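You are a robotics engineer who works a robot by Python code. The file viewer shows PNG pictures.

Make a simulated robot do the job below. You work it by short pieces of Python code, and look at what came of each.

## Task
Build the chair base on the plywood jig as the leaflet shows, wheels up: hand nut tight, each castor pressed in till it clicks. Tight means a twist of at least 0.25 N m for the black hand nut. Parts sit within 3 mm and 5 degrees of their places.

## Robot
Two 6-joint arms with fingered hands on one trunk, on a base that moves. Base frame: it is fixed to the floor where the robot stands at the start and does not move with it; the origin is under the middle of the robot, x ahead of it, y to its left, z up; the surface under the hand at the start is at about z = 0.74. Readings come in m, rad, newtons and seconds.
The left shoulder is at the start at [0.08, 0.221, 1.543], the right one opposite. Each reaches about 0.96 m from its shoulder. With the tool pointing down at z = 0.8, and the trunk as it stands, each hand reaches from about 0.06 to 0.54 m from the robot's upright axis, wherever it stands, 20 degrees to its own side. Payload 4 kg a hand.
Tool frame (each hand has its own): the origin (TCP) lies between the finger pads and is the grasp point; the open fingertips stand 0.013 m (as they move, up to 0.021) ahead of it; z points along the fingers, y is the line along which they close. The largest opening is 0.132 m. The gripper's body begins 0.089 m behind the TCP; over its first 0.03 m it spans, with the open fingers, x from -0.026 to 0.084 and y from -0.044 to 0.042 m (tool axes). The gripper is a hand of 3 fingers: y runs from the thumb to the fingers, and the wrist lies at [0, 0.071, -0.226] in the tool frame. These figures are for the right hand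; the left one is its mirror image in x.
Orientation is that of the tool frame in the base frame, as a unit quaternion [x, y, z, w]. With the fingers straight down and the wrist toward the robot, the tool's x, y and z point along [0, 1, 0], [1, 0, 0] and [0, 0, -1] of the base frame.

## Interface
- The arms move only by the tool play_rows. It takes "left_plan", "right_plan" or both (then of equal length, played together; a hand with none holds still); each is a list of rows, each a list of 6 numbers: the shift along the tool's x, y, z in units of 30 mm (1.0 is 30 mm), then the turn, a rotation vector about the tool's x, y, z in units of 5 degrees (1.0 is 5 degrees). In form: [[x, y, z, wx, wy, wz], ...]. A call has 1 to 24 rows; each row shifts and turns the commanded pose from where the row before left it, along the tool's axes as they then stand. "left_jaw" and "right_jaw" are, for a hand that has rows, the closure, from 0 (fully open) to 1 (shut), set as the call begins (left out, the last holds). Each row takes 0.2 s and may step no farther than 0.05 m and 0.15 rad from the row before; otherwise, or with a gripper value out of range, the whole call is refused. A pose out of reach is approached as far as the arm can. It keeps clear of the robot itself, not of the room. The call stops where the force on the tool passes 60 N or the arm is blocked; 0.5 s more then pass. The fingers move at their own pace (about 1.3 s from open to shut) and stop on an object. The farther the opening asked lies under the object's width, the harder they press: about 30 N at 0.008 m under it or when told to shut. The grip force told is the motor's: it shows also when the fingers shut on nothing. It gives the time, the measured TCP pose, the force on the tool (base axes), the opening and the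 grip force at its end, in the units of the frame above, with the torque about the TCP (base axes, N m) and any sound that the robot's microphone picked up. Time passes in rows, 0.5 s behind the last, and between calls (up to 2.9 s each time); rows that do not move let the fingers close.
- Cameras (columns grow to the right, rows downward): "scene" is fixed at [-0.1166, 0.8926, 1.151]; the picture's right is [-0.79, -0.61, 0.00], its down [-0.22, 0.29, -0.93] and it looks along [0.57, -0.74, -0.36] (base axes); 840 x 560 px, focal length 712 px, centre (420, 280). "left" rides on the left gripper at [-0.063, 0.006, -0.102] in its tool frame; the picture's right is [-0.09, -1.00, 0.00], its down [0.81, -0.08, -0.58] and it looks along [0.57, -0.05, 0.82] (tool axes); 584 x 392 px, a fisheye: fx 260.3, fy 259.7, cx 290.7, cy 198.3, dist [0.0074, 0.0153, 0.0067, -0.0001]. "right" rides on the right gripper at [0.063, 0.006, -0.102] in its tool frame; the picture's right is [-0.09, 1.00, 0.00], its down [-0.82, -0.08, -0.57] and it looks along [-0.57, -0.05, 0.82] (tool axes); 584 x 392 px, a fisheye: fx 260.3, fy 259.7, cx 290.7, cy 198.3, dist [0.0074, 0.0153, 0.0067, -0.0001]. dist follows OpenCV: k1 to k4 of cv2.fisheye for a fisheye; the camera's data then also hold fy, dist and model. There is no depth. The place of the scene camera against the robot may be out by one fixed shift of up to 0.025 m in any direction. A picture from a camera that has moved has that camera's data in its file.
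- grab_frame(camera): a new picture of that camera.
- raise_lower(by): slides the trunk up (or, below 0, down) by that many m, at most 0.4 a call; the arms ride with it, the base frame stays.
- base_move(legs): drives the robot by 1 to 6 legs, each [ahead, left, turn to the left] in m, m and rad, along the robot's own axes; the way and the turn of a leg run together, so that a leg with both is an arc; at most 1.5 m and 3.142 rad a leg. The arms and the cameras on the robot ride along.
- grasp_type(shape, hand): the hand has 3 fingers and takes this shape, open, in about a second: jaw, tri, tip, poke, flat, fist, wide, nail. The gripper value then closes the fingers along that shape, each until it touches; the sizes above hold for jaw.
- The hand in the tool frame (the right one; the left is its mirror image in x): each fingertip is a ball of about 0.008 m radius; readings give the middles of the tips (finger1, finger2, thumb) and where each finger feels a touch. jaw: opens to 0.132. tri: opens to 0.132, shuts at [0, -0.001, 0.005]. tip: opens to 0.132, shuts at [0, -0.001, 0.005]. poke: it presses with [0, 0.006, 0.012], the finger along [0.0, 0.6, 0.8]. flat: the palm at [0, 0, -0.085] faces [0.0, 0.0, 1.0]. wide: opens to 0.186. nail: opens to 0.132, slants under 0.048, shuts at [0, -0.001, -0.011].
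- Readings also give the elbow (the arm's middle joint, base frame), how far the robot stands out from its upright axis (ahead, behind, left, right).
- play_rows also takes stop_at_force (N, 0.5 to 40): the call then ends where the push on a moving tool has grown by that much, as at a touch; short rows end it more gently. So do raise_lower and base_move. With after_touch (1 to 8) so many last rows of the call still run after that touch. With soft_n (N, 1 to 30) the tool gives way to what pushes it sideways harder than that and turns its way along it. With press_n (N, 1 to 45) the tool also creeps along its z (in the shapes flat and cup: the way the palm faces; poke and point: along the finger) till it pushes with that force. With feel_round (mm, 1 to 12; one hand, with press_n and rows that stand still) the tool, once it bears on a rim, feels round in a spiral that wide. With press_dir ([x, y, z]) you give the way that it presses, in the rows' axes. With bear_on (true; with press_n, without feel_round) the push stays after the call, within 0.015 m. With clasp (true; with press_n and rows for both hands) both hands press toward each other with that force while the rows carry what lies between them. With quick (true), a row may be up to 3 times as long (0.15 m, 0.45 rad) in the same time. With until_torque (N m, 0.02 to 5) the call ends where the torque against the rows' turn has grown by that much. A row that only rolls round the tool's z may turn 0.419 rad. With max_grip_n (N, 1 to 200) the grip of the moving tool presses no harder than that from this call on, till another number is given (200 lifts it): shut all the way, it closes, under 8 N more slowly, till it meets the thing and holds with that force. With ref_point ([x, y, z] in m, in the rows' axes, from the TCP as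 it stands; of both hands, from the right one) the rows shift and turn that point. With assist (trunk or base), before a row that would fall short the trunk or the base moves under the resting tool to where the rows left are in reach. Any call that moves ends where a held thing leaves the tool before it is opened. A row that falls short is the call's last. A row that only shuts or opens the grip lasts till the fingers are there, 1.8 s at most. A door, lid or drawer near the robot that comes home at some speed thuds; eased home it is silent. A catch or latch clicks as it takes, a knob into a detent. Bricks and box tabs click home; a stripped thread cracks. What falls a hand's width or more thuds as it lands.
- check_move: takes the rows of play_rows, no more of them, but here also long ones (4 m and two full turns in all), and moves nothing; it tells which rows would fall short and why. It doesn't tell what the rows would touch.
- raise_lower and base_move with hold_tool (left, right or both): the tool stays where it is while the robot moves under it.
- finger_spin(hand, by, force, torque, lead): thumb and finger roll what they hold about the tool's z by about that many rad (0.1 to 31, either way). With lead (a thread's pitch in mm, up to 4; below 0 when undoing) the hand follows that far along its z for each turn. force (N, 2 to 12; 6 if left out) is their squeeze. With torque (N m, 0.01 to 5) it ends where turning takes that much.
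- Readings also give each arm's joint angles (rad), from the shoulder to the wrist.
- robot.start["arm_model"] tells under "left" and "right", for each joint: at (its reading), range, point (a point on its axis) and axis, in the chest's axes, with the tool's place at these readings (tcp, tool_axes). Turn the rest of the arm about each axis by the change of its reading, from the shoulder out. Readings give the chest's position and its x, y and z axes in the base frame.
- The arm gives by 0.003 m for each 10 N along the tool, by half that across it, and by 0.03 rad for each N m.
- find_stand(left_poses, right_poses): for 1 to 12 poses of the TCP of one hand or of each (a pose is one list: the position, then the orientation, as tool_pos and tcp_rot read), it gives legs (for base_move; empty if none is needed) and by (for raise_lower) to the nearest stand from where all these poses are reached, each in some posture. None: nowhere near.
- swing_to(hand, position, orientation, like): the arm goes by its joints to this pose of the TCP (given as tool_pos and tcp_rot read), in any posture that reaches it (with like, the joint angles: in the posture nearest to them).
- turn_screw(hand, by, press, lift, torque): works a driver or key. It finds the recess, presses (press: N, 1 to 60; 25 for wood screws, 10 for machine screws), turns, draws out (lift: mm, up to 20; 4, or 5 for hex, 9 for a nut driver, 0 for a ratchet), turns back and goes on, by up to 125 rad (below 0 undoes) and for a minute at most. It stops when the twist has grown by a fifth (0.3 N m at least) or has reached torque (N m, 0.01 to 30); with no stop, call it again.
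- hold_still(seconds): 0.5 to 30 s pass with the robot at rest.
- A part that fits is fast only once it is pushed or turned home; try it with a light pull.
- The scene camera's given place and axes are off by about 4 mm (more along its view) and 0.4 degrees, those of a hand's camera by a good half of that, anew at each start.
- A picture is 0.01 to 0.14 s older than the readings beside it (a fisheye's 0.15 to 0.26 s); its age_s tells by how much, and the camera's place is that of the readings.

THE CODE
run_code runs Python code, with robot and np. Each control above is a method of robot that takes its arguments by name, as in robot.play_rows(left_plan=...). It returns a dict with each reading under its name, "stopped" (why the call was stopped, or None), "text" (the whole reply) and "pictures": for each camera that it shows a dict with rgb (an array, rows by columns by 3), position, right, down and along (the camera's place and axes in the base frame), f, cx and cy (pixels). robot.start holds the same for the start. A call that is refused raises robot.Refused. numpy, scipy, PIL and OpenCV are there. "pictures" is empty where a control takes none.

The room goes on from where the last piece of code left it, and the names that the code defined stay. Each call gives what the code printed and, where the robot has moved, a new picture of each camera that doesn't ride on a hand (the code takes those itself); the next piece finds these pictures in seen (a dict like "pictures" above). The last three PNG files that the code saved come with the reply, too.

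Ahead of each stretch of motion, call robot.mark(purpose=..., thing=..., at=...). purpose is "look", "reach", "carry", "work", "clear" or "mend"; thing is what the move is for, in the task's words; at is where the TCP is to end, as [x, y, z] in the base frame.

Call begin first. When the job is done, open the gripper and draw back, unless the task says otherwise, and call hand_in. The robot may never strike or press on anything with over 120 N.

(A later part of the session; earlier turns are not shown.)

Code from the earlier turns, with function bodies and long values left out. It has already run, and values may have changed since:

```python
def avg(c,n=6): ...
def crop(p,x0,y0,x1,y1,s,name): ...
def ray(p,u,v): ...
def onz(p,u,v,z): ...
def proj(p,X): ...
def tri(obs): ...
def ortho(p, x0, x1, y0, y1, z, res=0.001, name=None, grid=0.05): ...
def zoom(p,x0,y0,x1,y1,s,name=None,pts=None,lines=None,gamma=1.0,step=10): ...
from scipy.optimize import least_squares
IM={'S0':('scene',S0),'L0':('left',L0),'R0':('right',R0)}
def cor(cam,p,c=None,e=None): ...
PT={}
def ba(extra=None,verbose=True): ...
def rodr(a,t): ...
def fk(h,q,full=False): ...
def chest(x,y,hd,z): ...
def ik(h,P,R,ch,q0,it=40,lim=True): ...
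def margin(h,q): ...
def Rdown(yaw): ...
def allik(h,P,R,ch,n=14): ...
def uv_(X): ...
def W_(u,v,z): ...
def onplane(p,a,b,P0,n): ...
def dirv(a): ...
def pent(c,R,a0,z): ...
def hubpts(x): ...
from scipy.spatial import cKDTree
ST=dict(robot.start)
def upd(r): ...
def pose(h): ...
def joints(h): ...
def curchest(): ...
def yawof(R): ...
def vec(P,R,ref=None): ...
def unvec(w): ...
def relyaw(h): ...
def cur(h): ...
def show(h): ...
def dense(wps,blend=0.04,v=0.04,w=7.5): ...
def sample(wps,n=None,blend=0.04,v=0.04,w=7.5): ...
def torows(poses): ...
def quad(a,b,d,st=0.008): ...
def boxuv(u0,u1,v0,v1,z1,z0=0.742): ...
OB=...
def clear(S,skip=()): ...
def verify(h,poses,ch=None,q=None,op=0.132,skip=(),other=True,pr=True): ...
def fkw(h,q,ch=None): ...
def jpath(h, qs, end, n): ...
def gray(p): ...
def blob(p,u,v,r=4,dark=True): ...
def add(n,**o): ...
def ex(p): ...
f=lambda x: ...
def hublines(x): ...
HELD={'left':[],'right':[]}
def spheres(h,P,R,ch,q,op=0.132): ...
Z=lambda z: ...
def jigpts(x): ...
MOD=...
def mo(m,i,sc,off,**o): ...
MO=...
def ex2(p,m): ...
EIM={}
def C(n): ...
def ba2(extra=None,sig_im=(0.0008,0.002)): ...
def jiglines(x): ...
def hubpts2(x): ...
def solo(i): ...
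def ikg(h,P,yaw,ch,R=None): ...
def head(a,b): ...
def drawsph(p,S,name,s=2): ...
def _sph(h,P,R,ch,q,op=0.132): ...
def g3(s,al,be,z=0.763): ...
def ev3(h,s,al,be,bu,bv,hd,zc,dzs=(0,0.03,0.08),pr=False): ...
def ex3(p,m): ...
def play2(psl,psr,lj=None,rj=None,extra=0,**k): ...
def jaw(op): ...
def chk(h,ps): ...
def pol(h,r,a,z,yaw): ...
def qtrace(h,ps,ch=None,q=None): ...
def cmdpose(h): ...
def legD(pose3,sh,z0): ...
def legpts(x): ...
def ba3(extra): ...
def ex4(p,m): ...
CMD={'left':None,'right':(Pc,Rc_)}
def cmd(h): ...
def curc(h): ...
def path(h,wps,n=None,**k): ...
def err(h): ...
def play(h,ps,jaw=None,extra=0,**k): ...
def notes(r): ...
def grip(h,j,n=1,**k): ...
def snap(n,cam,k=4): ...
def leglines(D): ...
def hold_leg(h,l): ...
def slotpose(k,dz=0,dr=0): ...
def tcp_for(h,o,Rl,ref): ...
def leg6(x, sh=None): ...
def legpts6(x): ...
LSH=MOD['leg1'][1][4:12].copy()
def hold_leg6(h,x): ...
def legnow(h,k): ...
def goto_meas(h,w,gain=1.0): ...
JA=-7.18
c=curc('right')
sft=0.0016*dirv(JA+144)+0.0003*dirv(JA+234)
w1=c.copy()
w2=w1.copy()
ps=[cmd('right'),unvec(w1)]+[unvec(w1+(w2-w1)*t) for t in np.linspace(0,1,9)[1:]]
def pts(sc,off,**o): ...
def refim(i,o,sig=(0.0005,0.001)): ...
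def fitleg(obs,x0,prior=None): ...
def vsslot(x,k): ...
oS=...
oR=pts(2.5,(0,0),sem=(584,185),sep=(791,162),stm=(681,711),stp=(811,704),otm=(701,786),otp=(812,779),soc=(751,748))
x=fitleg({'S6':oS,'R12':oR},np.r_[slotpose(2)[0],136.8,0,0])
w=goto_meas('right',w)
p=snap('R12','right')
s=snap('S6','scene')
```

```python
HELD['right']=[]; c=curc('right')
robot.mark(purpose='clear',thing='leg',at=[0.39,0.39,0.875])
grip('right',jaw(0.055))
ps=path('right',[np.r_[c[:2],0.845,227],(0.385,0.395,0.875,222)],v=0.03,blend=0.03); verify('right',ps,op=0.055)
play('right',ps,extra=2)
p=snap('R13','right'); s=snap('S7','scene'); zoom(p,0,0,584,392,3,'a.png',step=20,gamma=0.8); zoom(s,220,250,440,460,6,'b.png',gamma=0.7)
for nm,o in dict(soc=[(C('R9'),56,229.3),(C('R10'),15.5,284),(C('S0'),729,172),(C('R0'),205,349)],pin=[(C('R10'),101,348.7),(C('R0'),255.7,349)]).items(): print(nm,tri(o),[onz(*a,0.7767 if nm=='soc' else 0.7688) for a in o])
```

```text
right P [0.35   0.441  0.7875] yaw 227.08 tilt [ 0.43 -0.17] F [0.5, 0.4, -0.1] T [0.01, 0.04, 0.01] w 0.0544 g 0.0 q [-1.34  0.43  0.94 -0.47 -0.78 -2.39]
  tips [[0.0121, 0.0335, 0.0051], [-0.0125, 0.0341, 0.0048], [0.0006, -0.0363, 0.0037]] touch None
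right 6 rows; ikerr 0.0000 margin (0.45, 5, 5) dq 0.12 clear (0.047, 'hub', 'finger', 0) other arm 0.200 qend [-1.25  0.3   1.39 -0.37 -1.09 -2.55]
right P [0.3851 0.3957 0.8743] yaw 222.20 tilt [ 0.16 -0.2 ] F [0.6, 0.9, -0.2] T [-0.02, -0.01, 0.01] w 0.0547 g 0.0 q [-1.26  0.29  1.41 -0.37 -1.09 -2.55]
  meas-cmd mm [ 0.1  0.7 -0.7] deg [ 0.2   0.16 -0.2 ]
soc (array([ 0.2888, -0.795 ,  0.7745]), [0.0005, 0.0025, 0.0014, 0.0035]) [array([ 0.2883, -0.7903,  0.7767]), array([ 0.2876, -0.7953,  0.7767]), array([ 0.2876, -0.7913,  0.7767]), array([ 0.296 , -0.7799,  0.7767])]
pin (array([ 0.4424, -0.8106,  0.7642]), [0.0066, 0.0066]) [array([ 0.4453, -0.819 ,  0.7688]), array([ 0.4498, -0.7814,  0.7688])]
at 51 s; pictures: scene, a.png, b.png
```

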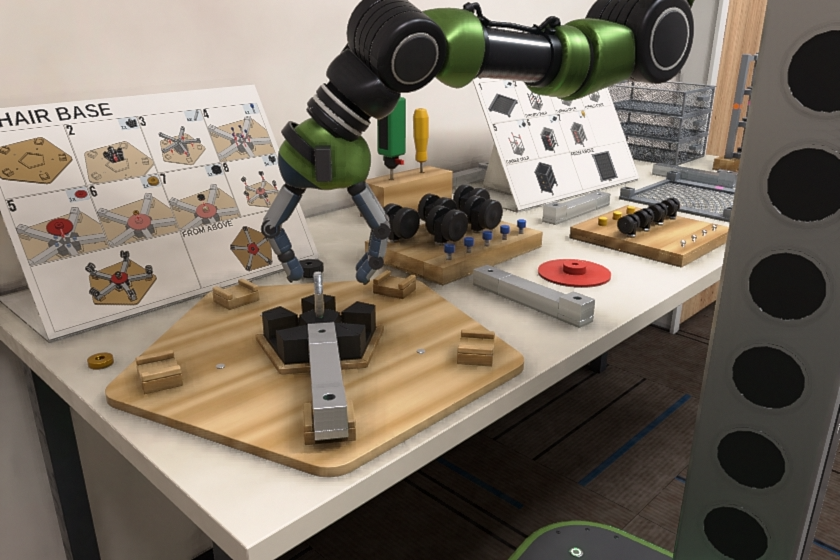

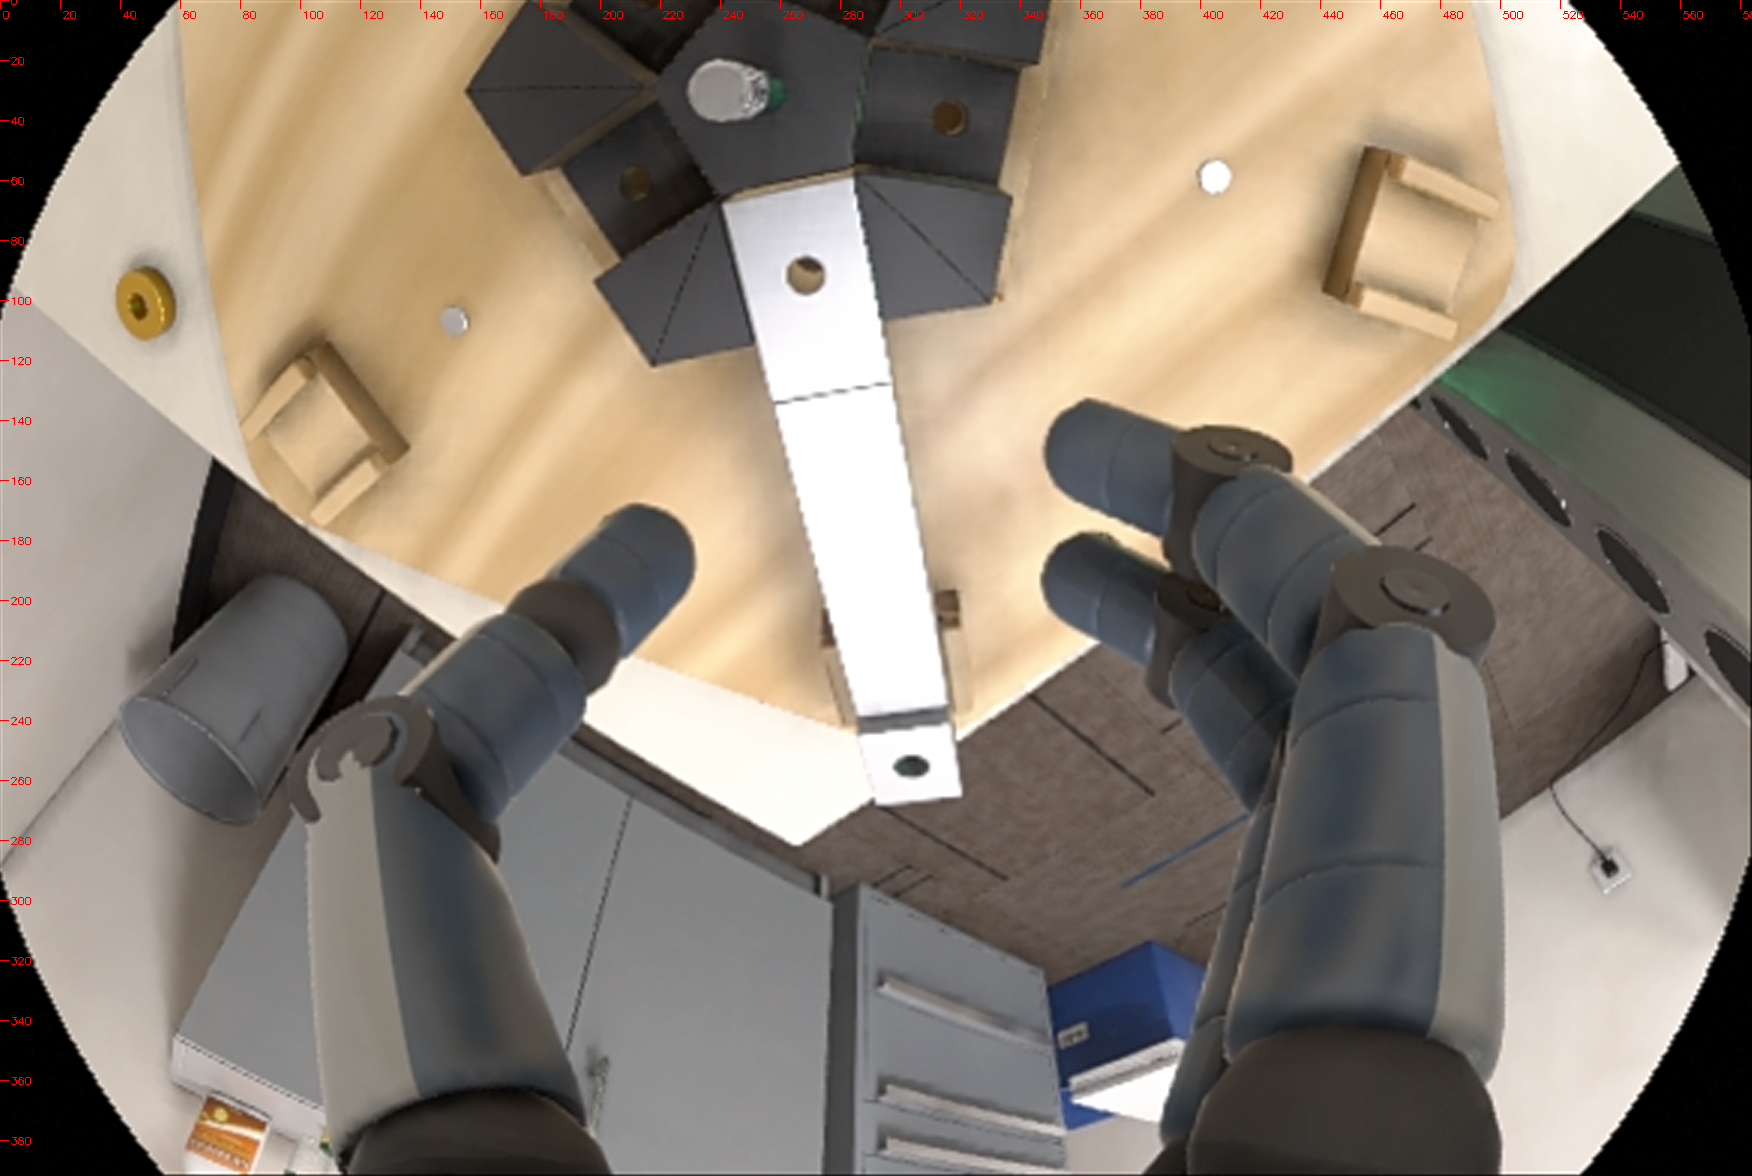

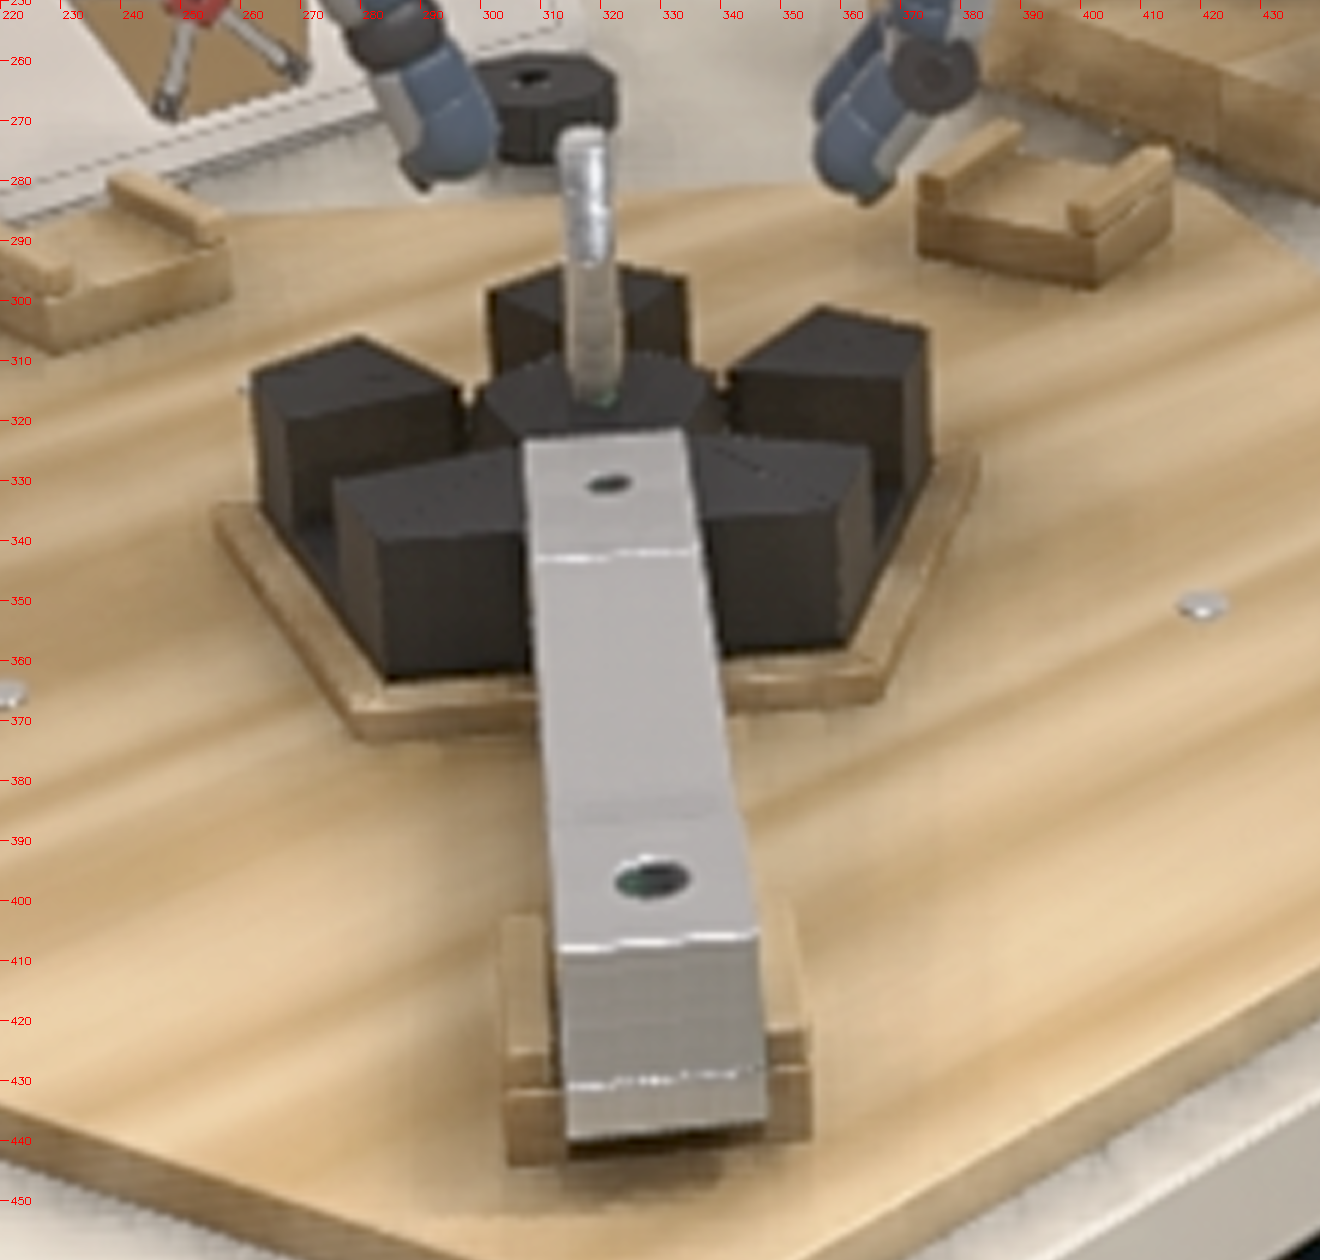

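```python
MOD['hub3']=[hubpts,MOD['hub2'][1].copy()]; MOD['legB']=[legpts,np.r_[slotpose(2)[0][:2],136.8,0.7695,LSH]]
mo('hub3','R13',3,(0,0),t3=(466,90),ot3m=(523,175),ot3p=(594,281),t4=(652,366),t0=(993,302),ot0m=(1010,196),ot0p=(1039,65),h3=(635,182),h0=(950,118))
mo('jig','R13',3,(0,0),s1=(454,320),s3=(1215,176),cb1ip=(410,446),cb1im=(328,341),cb3im=(1323,290),cb3ip=(1367,146))
mo('legB','R13',3,(0,0),itm=(723,203),itp=(853,177),pin=(805,275),sem=(775,403),sep=(890,383),stm=(858,735),stp=(950,724),otm=(876,807),otp=(962,796),soc=(911,766))
mo('legB','S7',6,(220,250),itm=(522,440),itp=(684,429),pin=(608,483),soc=(651,879),otm=(558,949),otp=(759,937),obm=(567,1141),obp=(766,1117))
mo('hub3','S7',6,(220,250),t3=(250,373),ot2p=(359,335),ot3m=(286,421),ot3p=(333,481),t4=(379,540),t0=(837,510),ot0m=(869,447),ot0p=(902,379),t1=(928,329),ot1m=(822,305))
add('washer',R13=(45.7,102)); add('tcorner',R13=(266.3,282)); add('stud3',R13=(237.3,30.7),S7=(317,271.8))
MO[:]=[m for m in MO if not(m[2]=='cb1im' and m[1] in('R8','R7'))]
def ex5(p,m): return ex4(p,m)+[(m['hub3'][4]-m['jig'][3])/0.0002]
ba3(ex5); LSH=MOD['leg1'][1][4:12].copy(); print(PT['stud3'])
MOD['hub2f']=MOD['hub2']; 
def slotpose(k,dz=0,dr=0):
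    H=HUBC; a=JA+72*k; return np.r_[H[:2],ZS+dz]+(0.0431+dr)*dirv(a),np.c_[dirv(a),dirv(a+90),Z(1)]
del MOD['hub2f']
HUBC=MOD['hub3'][1].copy(); ZS=MOD['legB'][1][3]; b=MOD['legB'][1]; vsslot(np.r_[b[:2],b[3],b[2],0,0],2)
s5=np.array([0.288,-0.792,0]); psi5=head([0.4453,-0.815],s5); print(psi5); g5=s5-0.075*dirv(psi5)+Z(0.763)
for bx,by in[(0.10,0.102),(0.1,0.05)]:
  for zc in(1.22,1.27,1.32,1.36):
    print(bx,by,zc,[ (np.round(q,2).tolist(),round(e,4)) for q,e,rel in[ikg('right',g5+Z(dz),psi5-90,chest(bx,by,0,zc)) for dz in(0,0.1)]])
```

```text
jig [ 0.4411  0.356  -7.1182  0.756   0.1198  0.0814  0.072   0.0067  0.166   0.204   0.0234  0.0164  0.0138  0.0207]
hub0 [  0.7475   0.002  158.9039   0.0713   0.7443   0.7818   0.0158   0.7575   0.0215   0.0431]
hub1 [  0.4389   0.3568 172.4367   0.0714   0.7827   0.8201   0.0158   0.7958   0.0215   0.0431  -1.3463  -0.388 ]
hub2 [  0.4411   0.3563 172.7231   0.0713   0.756    0.7934   0.0158   0.7692   0.0215   0.0431]
leg1 [  0.3951   0.0511 168.0014   0.7442   0.0148   0.0245   0.0324   0.0205   0.0303   0.1395   0.1572   0.1751]
leg4 [  0.1948  -0.4515 -13.1002   0.7444   0.0148   0.0245   0.0324   0.0205   0.0303   0.1395   0.1572   0.1751]
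leg2 [ 0.4528 -0.4599 82.8663  0.7443  0.0148  0.0245  0.0324  0.0205  0.0303  0.1395  0.1572  0.1751]
legA [  0.4107   0.386  136.8505   0.8019   0.0148   0.0245   0.0324   0.0205   0.0303   0.1395   0.1572   0.1751  -2.3581   0.3883]
hub3 [  0.4408   0.3565 172.7803   0.0713   0.756    0.7934   0.0157   0.7692   0.0215   0.0431]
legB [  0.4091   0.3856 137.0005   0.7703   0.0148   0.0245   0.0324   0.0205   0.0303   0.1395   0.1572   0.1751]
S0 rms 0.35 [0.] {'jig.ni2': [-1.3, 0.2]}
L0 rms 0.17 [ 0.   0.  -0.  -0.1  0.2  0.1] {}
R0 rms 0.28 [-0.1  0.1 -0.1 -0.3 -0.2 -0.8] {}
R1 rms 0.31 [ 0.6  0.1  0.6 -2.2 -1.7  0.5] {}
R2 rms 0.41 [-0.5  1.4  1.5  1.  -0.1 -0.6] {}
R3 rms 0.48 [-0.3  0.1 -0.2 -1.7 -0.8 -0.8] {'hub0.h1': [-1.4, 0.9]}
R4 rms 0.32 [-0.9  0.  -0.2 -1.5  1.3  1. ] {}
R6 rms 0.74 [ 0.2 -0.3 -2.   4.1 -3.6 -2.9] {'washer': [-1.5, 0.7], 'jig.no4': [-1.3, -0.3], 'jig.s0': [-1.7, 0.6], 'jig.s2': [2.2, 1.3]}
S2 rms 0.52 [0.] {'hub1.t3': [-0.5, -1.4]}
R7 rms 0.36 [ 0.2  0.2 -0.2  0.1  0.8  0.3] {}
R8 rms 0.48 [ 0.1  0.5  3.4 -2.3  4.  -2. ] {'hub2.ot2p': [-0.3, -1.7]}
S4 rms 0.32 [0.] {}
R9 rms 0.42 [-0.1 -0.2 -0.6  0.5 -0.4 -0.3] {}
R10 rms 0.42 [ 0.1  0.1  1.   0.  -0.1  0.4] {}
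R11 rms 0.50 [-0.  -0.2 -0.6  0.2  0.   0.8] {'jig.cb1im': [1.8, 0.1]}
S5 rms 0.33 [0.] {}
R13 rms 0.32 [ 0.  -0.1  1.  -0.6 -0.1  0.2] {}
S7 rms 0.29 [0.] {}
{'scene': array([-0.0036,  0.0064,  0.0048, -0.0086,  0.0066, -0.002 ]), 'left': array([ 0.0004,  0.0003, -0.0001, -0.0013,  0.0034,  0.0012]), 'right': array([ 0.0005,  0.0015,  0.0014, -0.0035, -0.0031,  0.0044])}
[0.441  0.3574 0.849 ]
  radial -0.1 lateral 0.5 up 0.0 yaw 0.18 roll,pitch [0. 0.]
171.68130800202886
0.1 0.102 1.22 [([1.26, 0.82, 0.86, -0.33, -1.05, -2.61], np.float64(0.0)), ([1.26, 0.86, 1.06, -0.3, -1.29, -2.7], np.float64(0.0))]
0.1 0.102 1.27 [([1.26, 0.84, 0.67, -0.37, -0.9, -2.55], np.float64(0.0)), ([1.26, 0.83, 0.98, -0.31, -1.18, -2.66], np.float64(0.0))]
0.1 0.102 1.32 [([1.26, 0.99, 0.22, -0.51, -0.62, -2.36], np.float64(0.0022)), ([1.26, 0.82, 0.86, -0.33, -1.05, -2.61], np.float64(0.0))]
0.1 0.102 1.36 [([1.26, 0.8, 0.51, -0.39, -0.7, -2.49], np.float64(0.0256)), ([1.26, 0.83, 0.72, -0.36, -0.93, -2.56], np.float64(0.0))]
0.1 0.05 1.22 [([1.23, 0.64, 1.19, -0.33, -1.2, -2.64], np.float64(0.0)), ([1.23, 0.71, 1.35, -0.31, -1.43, -2.72], np.float64(0.0))]
0.1 0.05 1.27 [([1.23, 0.62, 1.06, -0.35, -1.07, -2.59], np.float64(0.0)), ([1.23, 0.67, 1.28, -0.32, -1.32, -2.68], np.float64(0.0))]
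0.1 0.05 1.32 [([1.23, 0.64, 0.89, -0.39, -0.92, -2.52], np.float64(0.0)), ([1.23, 0.64, 1.19, -0.33, -1.2, -2.64], np.float64(0.0))]
0.1 0.05 1.36 [([1.23, 0.68, 0.69, -0.44, -0.78, -2.44], np.float64(0.0)), ([1.23, 0.62, 1.09, -0.34, -1.1, -2.6], np.float64(0.0))]
at 51 s; pictures: none, as the robot has not moved
```

```python
y5=psi5-90
ps=path('right',[pol('right',0.48,35,0.93,185),pol('right',0.50,-10,0.99,135),pol('right',0.56,-52,1.03,98),np.r_[g5[:2]+[0,0.015],1.035,y5]],blend=0.25,v=0.056,w=9)
mx=max(np.linalg.norm(r[:3]) for r in torows(ps))*0.03; mr=max(np.linalg.norm(r[3:]) for r in torows(ps))*np.radians(5); print(mx,mr)
q,em,mm,worst=verify('right',ps,op=0.055); ok=chk('right',ps)
ch=chest(0.104,0.103,0,1.273)
w=sample([np.r_[g5[:2]+[0,.015],0.865,y5],np.r_[g5[:2],0.82,y5],np.r_[g5,y5]]); q,*_=verify('right',[unvec(x) for x in w],ch,q,op=0.045,other=False,skip=('mesh',))
wS=np.r_[(slotpose(4)[0]+0.082*dirv(JA+288))[:2],0.82,JA+288-90]
w=sample([np.r_[g5,y5],np.r_[g5[:2],0.85,y5],pol('right',0.5,-55,0.89,95),pol('right',0.47,-5,0.90,140),np.r_[wS[:2],0.89,wS[3]],wS],blend=[.04,.2,.2,.06]); pp=[unvec(x) for x in w]; verify('right',pp[2:],ch,q,op=0.03,other=False); print(qtrace('right',pp,ch,q)[::3])
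```

```text
0.054568654401771714 0.1251139274292135
right 26 rows; ikerr 0.0000 margin (0.31, 5, 22) dq 0.15 clear (0.032, 'stud', 'thumb', 2) other arm 0.200 qend [ 1.26  0.78  1.07 -0.31 -1.22 -2.67]
every row is in reach
right 5 rows; ikerr 0.0000 margin (0.34, 5, 1) dq 0.12 clear (0.024, 'ladder', 'thumb', 4) other arm 9.000 qend [ 1.27  0.84  0.66 -0.37 -0.89 -2.55]
right 31 rows; ikerr 0.0000 margin (0.22, 4, 23) dq 0.20 clear (0.028, 'ladder', 'thumb', 0) other arm 9.000 qend [-1.01  0.13  1.96 -0.49 -1.58 -2.46]
[[ 1.267   0.8403  0.6591 -0.3719 -0.8861 -2.5483]
 [ 1.2509  0.7673  1.0427 -0.3108 -1.18   -2.6665]
 [ 1.1274  0.5225  1.5357 -0.3094 -1.4259 -2.7152]
 [ 0.9579  0.3531  1.8538 -0.3369 -1.5813 -2.7205]
 [ 0.7346  0.2376  2.0554 -0.3702 -1.6772 -2.711 ]
 [ 0.4676  0.1834  2.148  -0.4064 -1.7299 -2.6849]
 [ 0.1887  0.1744  2.1683 -0.4317 -1.7534 -2.6606]
 [-0.0925  0.1588  2.1912 -0.4459 -1.7682 -2.6472]
 [-0.3817  0.1338  2.2195 -0.4641 -1.7817 -2.6269]
 [-0.6771  0.1305  2.2142 -0.4915 -1.7911 -2.5889]
 [-0.9403  0.1908  2.1107 -0.4982 -1.7604 -2.5534]
 [-1.0066  0.1323  1.9624 -0.4862 -1.5764 -2.4583]]
at 51 s; pictures: scene
```

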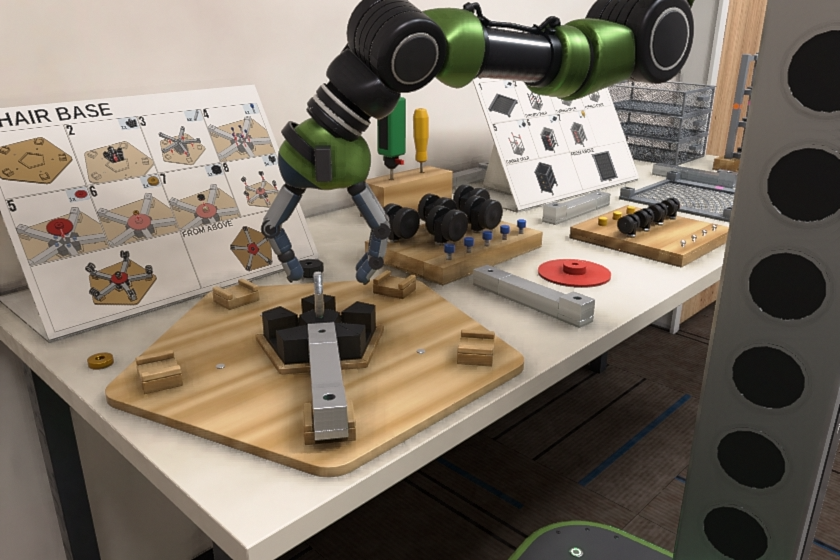

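```python
ps=path('right',[pol('right',0.48,35,0.935,185),pol('right',0.50,-10,1.0,135),pol('right',0.56,-52,1.03,98),np.r_[g5[:2]+[0,0.015],1.035,y5]],blend=0.25,v=0.056,w=9,n=23)
q,em,mm,worst=verify('right',ps,op=0.055)
if worst[0]>0.02 and chk('right',ps):
    robot.mark(purpose='reach',thing='leg',at=g5.tolist())
    play('right',ps,extra=1,quick=True)
    p=snap('R14','right'); zoom(p,0,0,584,392,3,'a.png',step=20,gamma=0.9)
```

```text
right 23 rows; ikerr 0.0000 margin (0.31, 5, 19) dq 0.16 clear (0.038, 'stud', 'thumb', 2) other arm 0.200 qend [ 1.26  0.78  1.07 -0.31 -1.22 -2.67]
every row is in reach
right P [ 0.3644 -0.7878  1.0348] yaw 81.85 tilt [-0.11  0.12] F [-0.7, 0.8, 0.6] T [-0.02, 0.01, -0.03] w 0.0547 g 0.0 q [ 1.26  0.77  1.09 -0.3  -1.23 -2.68]
  meas-cmd mm [ 2.2  0.1 -0.2] deg [ 0.17 -0.11  0.12]
at 57 s; pictures: scene, a.png
```

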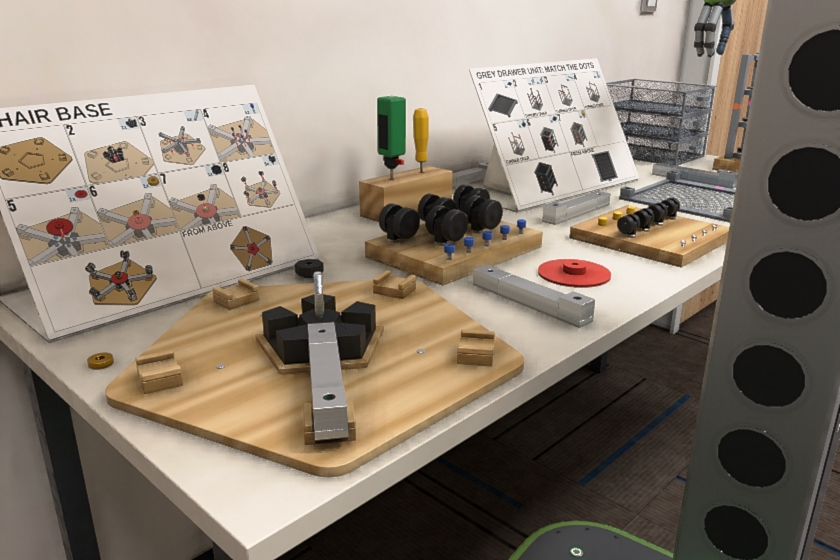

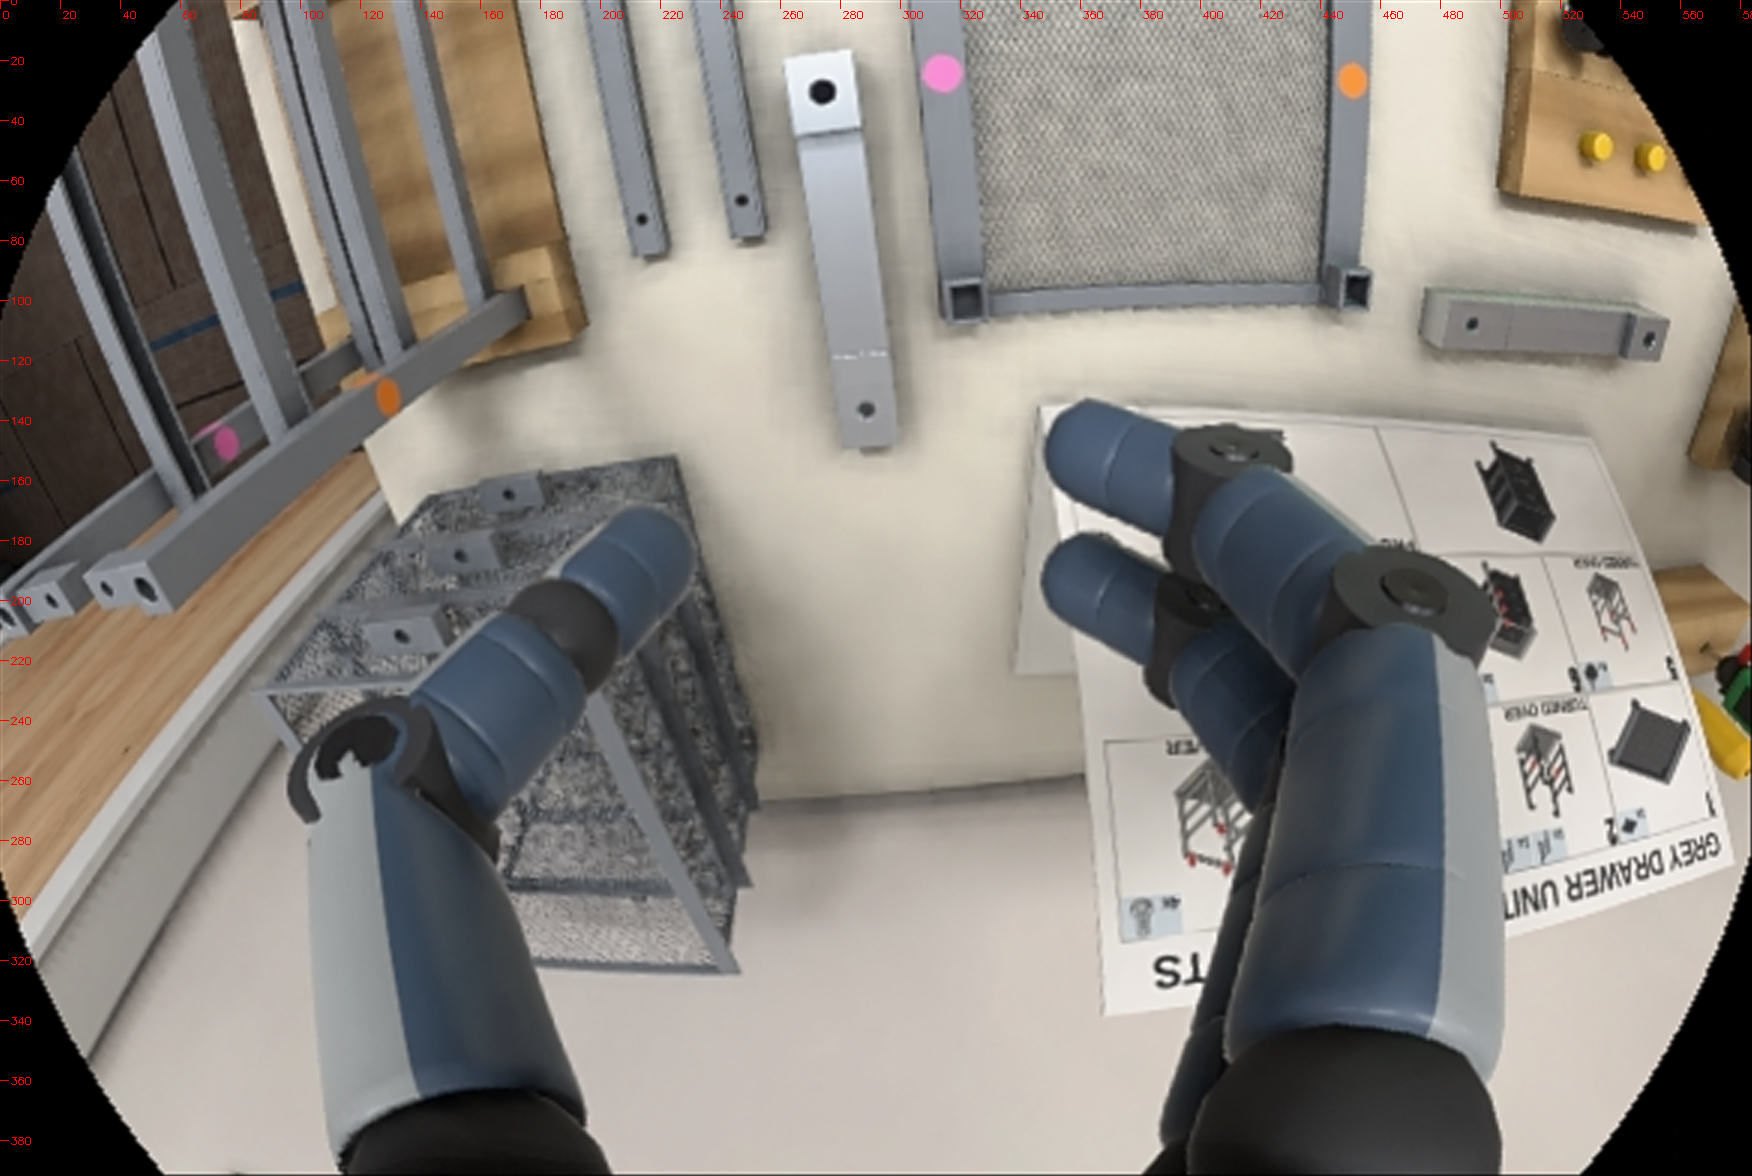

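```python
ZT=0.7443
def fitflat(obs,x0):
    f=lambda x:np.concatenate([((proj(C(i),np.array([legD(x,LSH,ZT)[n] for n in o]))-np.array(list(o.values())))).ravel() for i,o in obs.items()])
    s=least_squares(f,x0,x_scale=[.001,.001,1],loss='soft_l1'); print('flat leg',s.x,s.fun.round(1)); return np.r_[s.x,ZT]
o14=pts(3,(0,0),soc=(821,91),pin=(866,409),otp=(784,59),otm=(853,49),stp=(794,138),stm=(861,128))
l5=fitflat({'R14':o14},[0.445,-0.815,171.7])
def inleg(l,X): d=np.array(X)-np.r_[l[:2],0]; return np.array([d@dirv(l[2]),d@dirv(l[2]+90),d[2]])
p=C('R14')
print('post',[inleg(l5,onz(p,u/3,v/3,0.772)) for u,v in[(943,281),(946,323)]],'frame',inleg(l5,onz(p,925/3,200/3,0.75)),'rail',inleg(l5,onz(p,767/3,232/3,0.755)))
print('ladder top',uv_(tri([(p,175/3,610/3),(C('S0'),742,55)])[0]),'ladder foot',uv_(onz(p,527/3,318/3,0.775)),'drawers',uv_(onz(p,677/3,456/3,ZT)))
print('leaf2 TR',uv_(tri([(p,1104/3,1016/3),(C('S0'),597.5,58)])[0]),'TL',uv_(tri([(p,1735/3,863/3),(C('S4'),469.6,68)])[0]))
r=upd(robot.raise_lower(by=-0.17)); CMD.update(left=None,right=None); notes(r); print(r['chest position']); show('right'); show('left')
p=snap('R15','right'); zoom(p,0,0,584,392,3,'a.png',step=20,gamma=0.9,lines=leglines(legD(l5[:3],LSH,ZT)))
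```

```text
flat leg [  0.4443  -0.8121 172.8068] [ 0.5  0.6 -0.   0.6 -0.4 -0.2 -0.4  0.   0.1 -0.6  0.2 -0.3]
post [array([ 0.0635, -0.0438,  0.772 ]), array([ 0.0426, -0.0435,  0.772 ])] frame [ 0.1003 -0.0402  0.75  ] rail [0.0946 0.0366 0.755 ]
ladder top [ 0.4576 -0.9257  1.0162] ladder foot [ 0.4567 -0.9142  0.775 ] drawers [ 0.5576 -0.8649  0.7443]
leaf2 TR [ 0.6963 -0.6778  1.0098] TL [ 0.7369 -0.2606  1.0098]
[0.1032, 0.0998, 1.2753]
right P [ 0.3624 -0.7891  0.8657] yaw 81.85 tilt [-0.11  0.12] F [0.0, 0.0, -0.1] T [0.01, 0.01, -0.01] w 0.0547 g 0.0 q [ 1.26  0.77  1.08 -0.3  -1.22 -2.68]
left P [0.6379 0.9905 1.1712] yaw 4.00 tilt [ 41.34 -34.65] F [0.5, -0.1, -0.2] T [0.01, 0.05, 0.0] w 0.1317 g 0.0 q [ 0.92  1.17  1.07 -0.47 -1.78 -0.82]
at 60 s; pictures: scene, a.png
```

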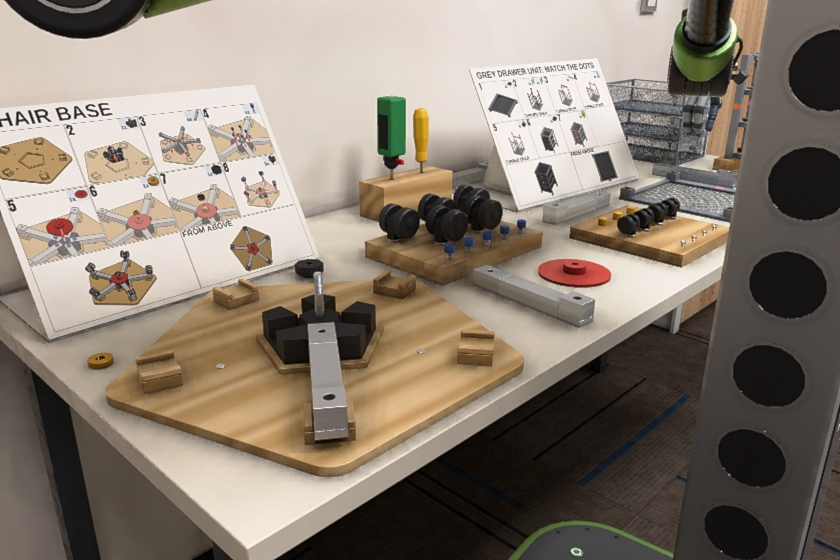

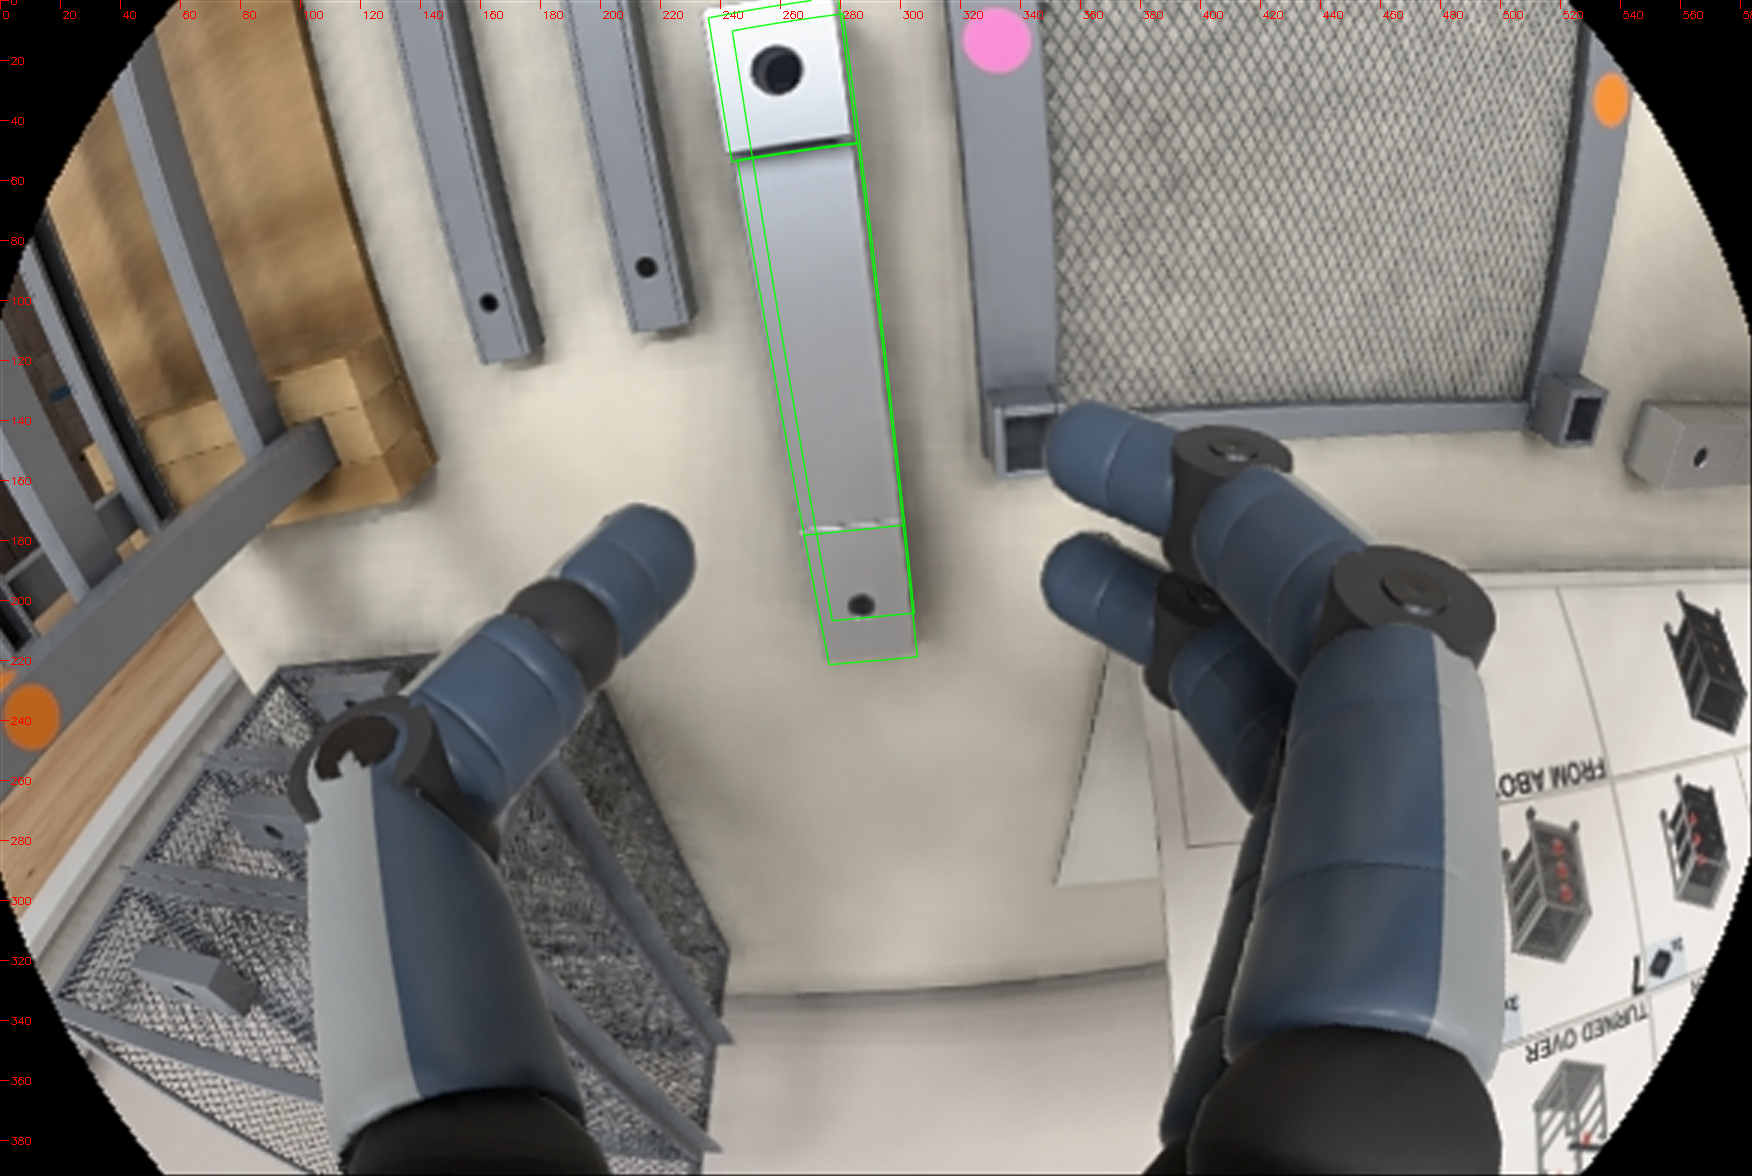

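```python
OB['ladder']=boxuv(.2,.47,-1.05,-.912,1.02); OB['drawers']=boxuv(.555,.83,-1.1,-.862,.91); TR={k:cKDTree(v) for k,v in OB.items()}
l5=fitflat({'R15':pts(3,(0,0),soc=(777,70),pin=(860,605),stp=(728,154),stm=(851,134),sep=(802,531),sem=(901,520))},l5[:3])
y5=l5[2]-90; g5=np.r_[l5[:2],0.7635]+0.086*dirv(l5[2])+0.002*dirv(y5)
ps=path('right',[np.r_[g5[:2],0.815,y5],np.r_[g5,y5]],v=0.022)
verify('right',ps,op=0.041,skip=('mesh',))
if chk('right',ps):
    robot.mark(purpose='reach',thing='leg',at=g5.tolist())
    play('right',ps,jaw=jaw(0.041))
    if not ST['stopped'] and abs(ST['right_force'][2])<4: grip('right',0.9)
    p=snap('R16','right'); zoom(p,0,0,584,392,3,'a.png',step=20,lines=leglines(legD(l5[:3],LSH,ZT)))
```

```text
flat leg [  0.4421  -0.8124 172.9429] [ 0.2  0.4  0.9  0.4 -0.5 -0.1  0.3  0.3 -0.5 -0.7 -0.3 -0.4]
right 7 rows; ikerr 0.0000 margin (0.33, 5, 1) dq 0.07 clear (0.098, 'leaf2', 'finger', 7) other arm 0.322 qend [ 1.27  0.8   0.74 -0.34 -0.91 -2.59]
every row is in reach
right P [ 0.3574 -0.8007  0.7633] yaw 82.66 tilt [0.13 0.22] F [-0.3, 0.5, -0.3] T [-0.02, -0.02, 0.02] w 0.0412 g 0.0 q [ 1.27  0.81  0.72 -0.34 -0.9  -2.59]
  meas-cmd mm [ 0.4 -0.9 -0.2] deg [-0.28  0.13  0.22]
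right P [ 0.357  -0.8005  0.7629] yaw 82.66 tilt [0.13 0.22] F [0.1, -0.1, -0.8] T [-0.02, 0.03, -0.01] w 0.0278 g 30.2 q [ 1.28  0.81  0.72 -0.34 -0.9  -2.6 ]
  tips [[0.0122, 0.0214, 0.0044], [-0.012, 0.0206, 0.0047], [0.0002, -0.0188, 0.0024]] touch [[0.0122, 0.0159, 0.0051], [-0.0119, 0.0163, 0.0052], [0.0003, -0.014, 0.0028]]
at 64 s; pictures: scene, a.png
```

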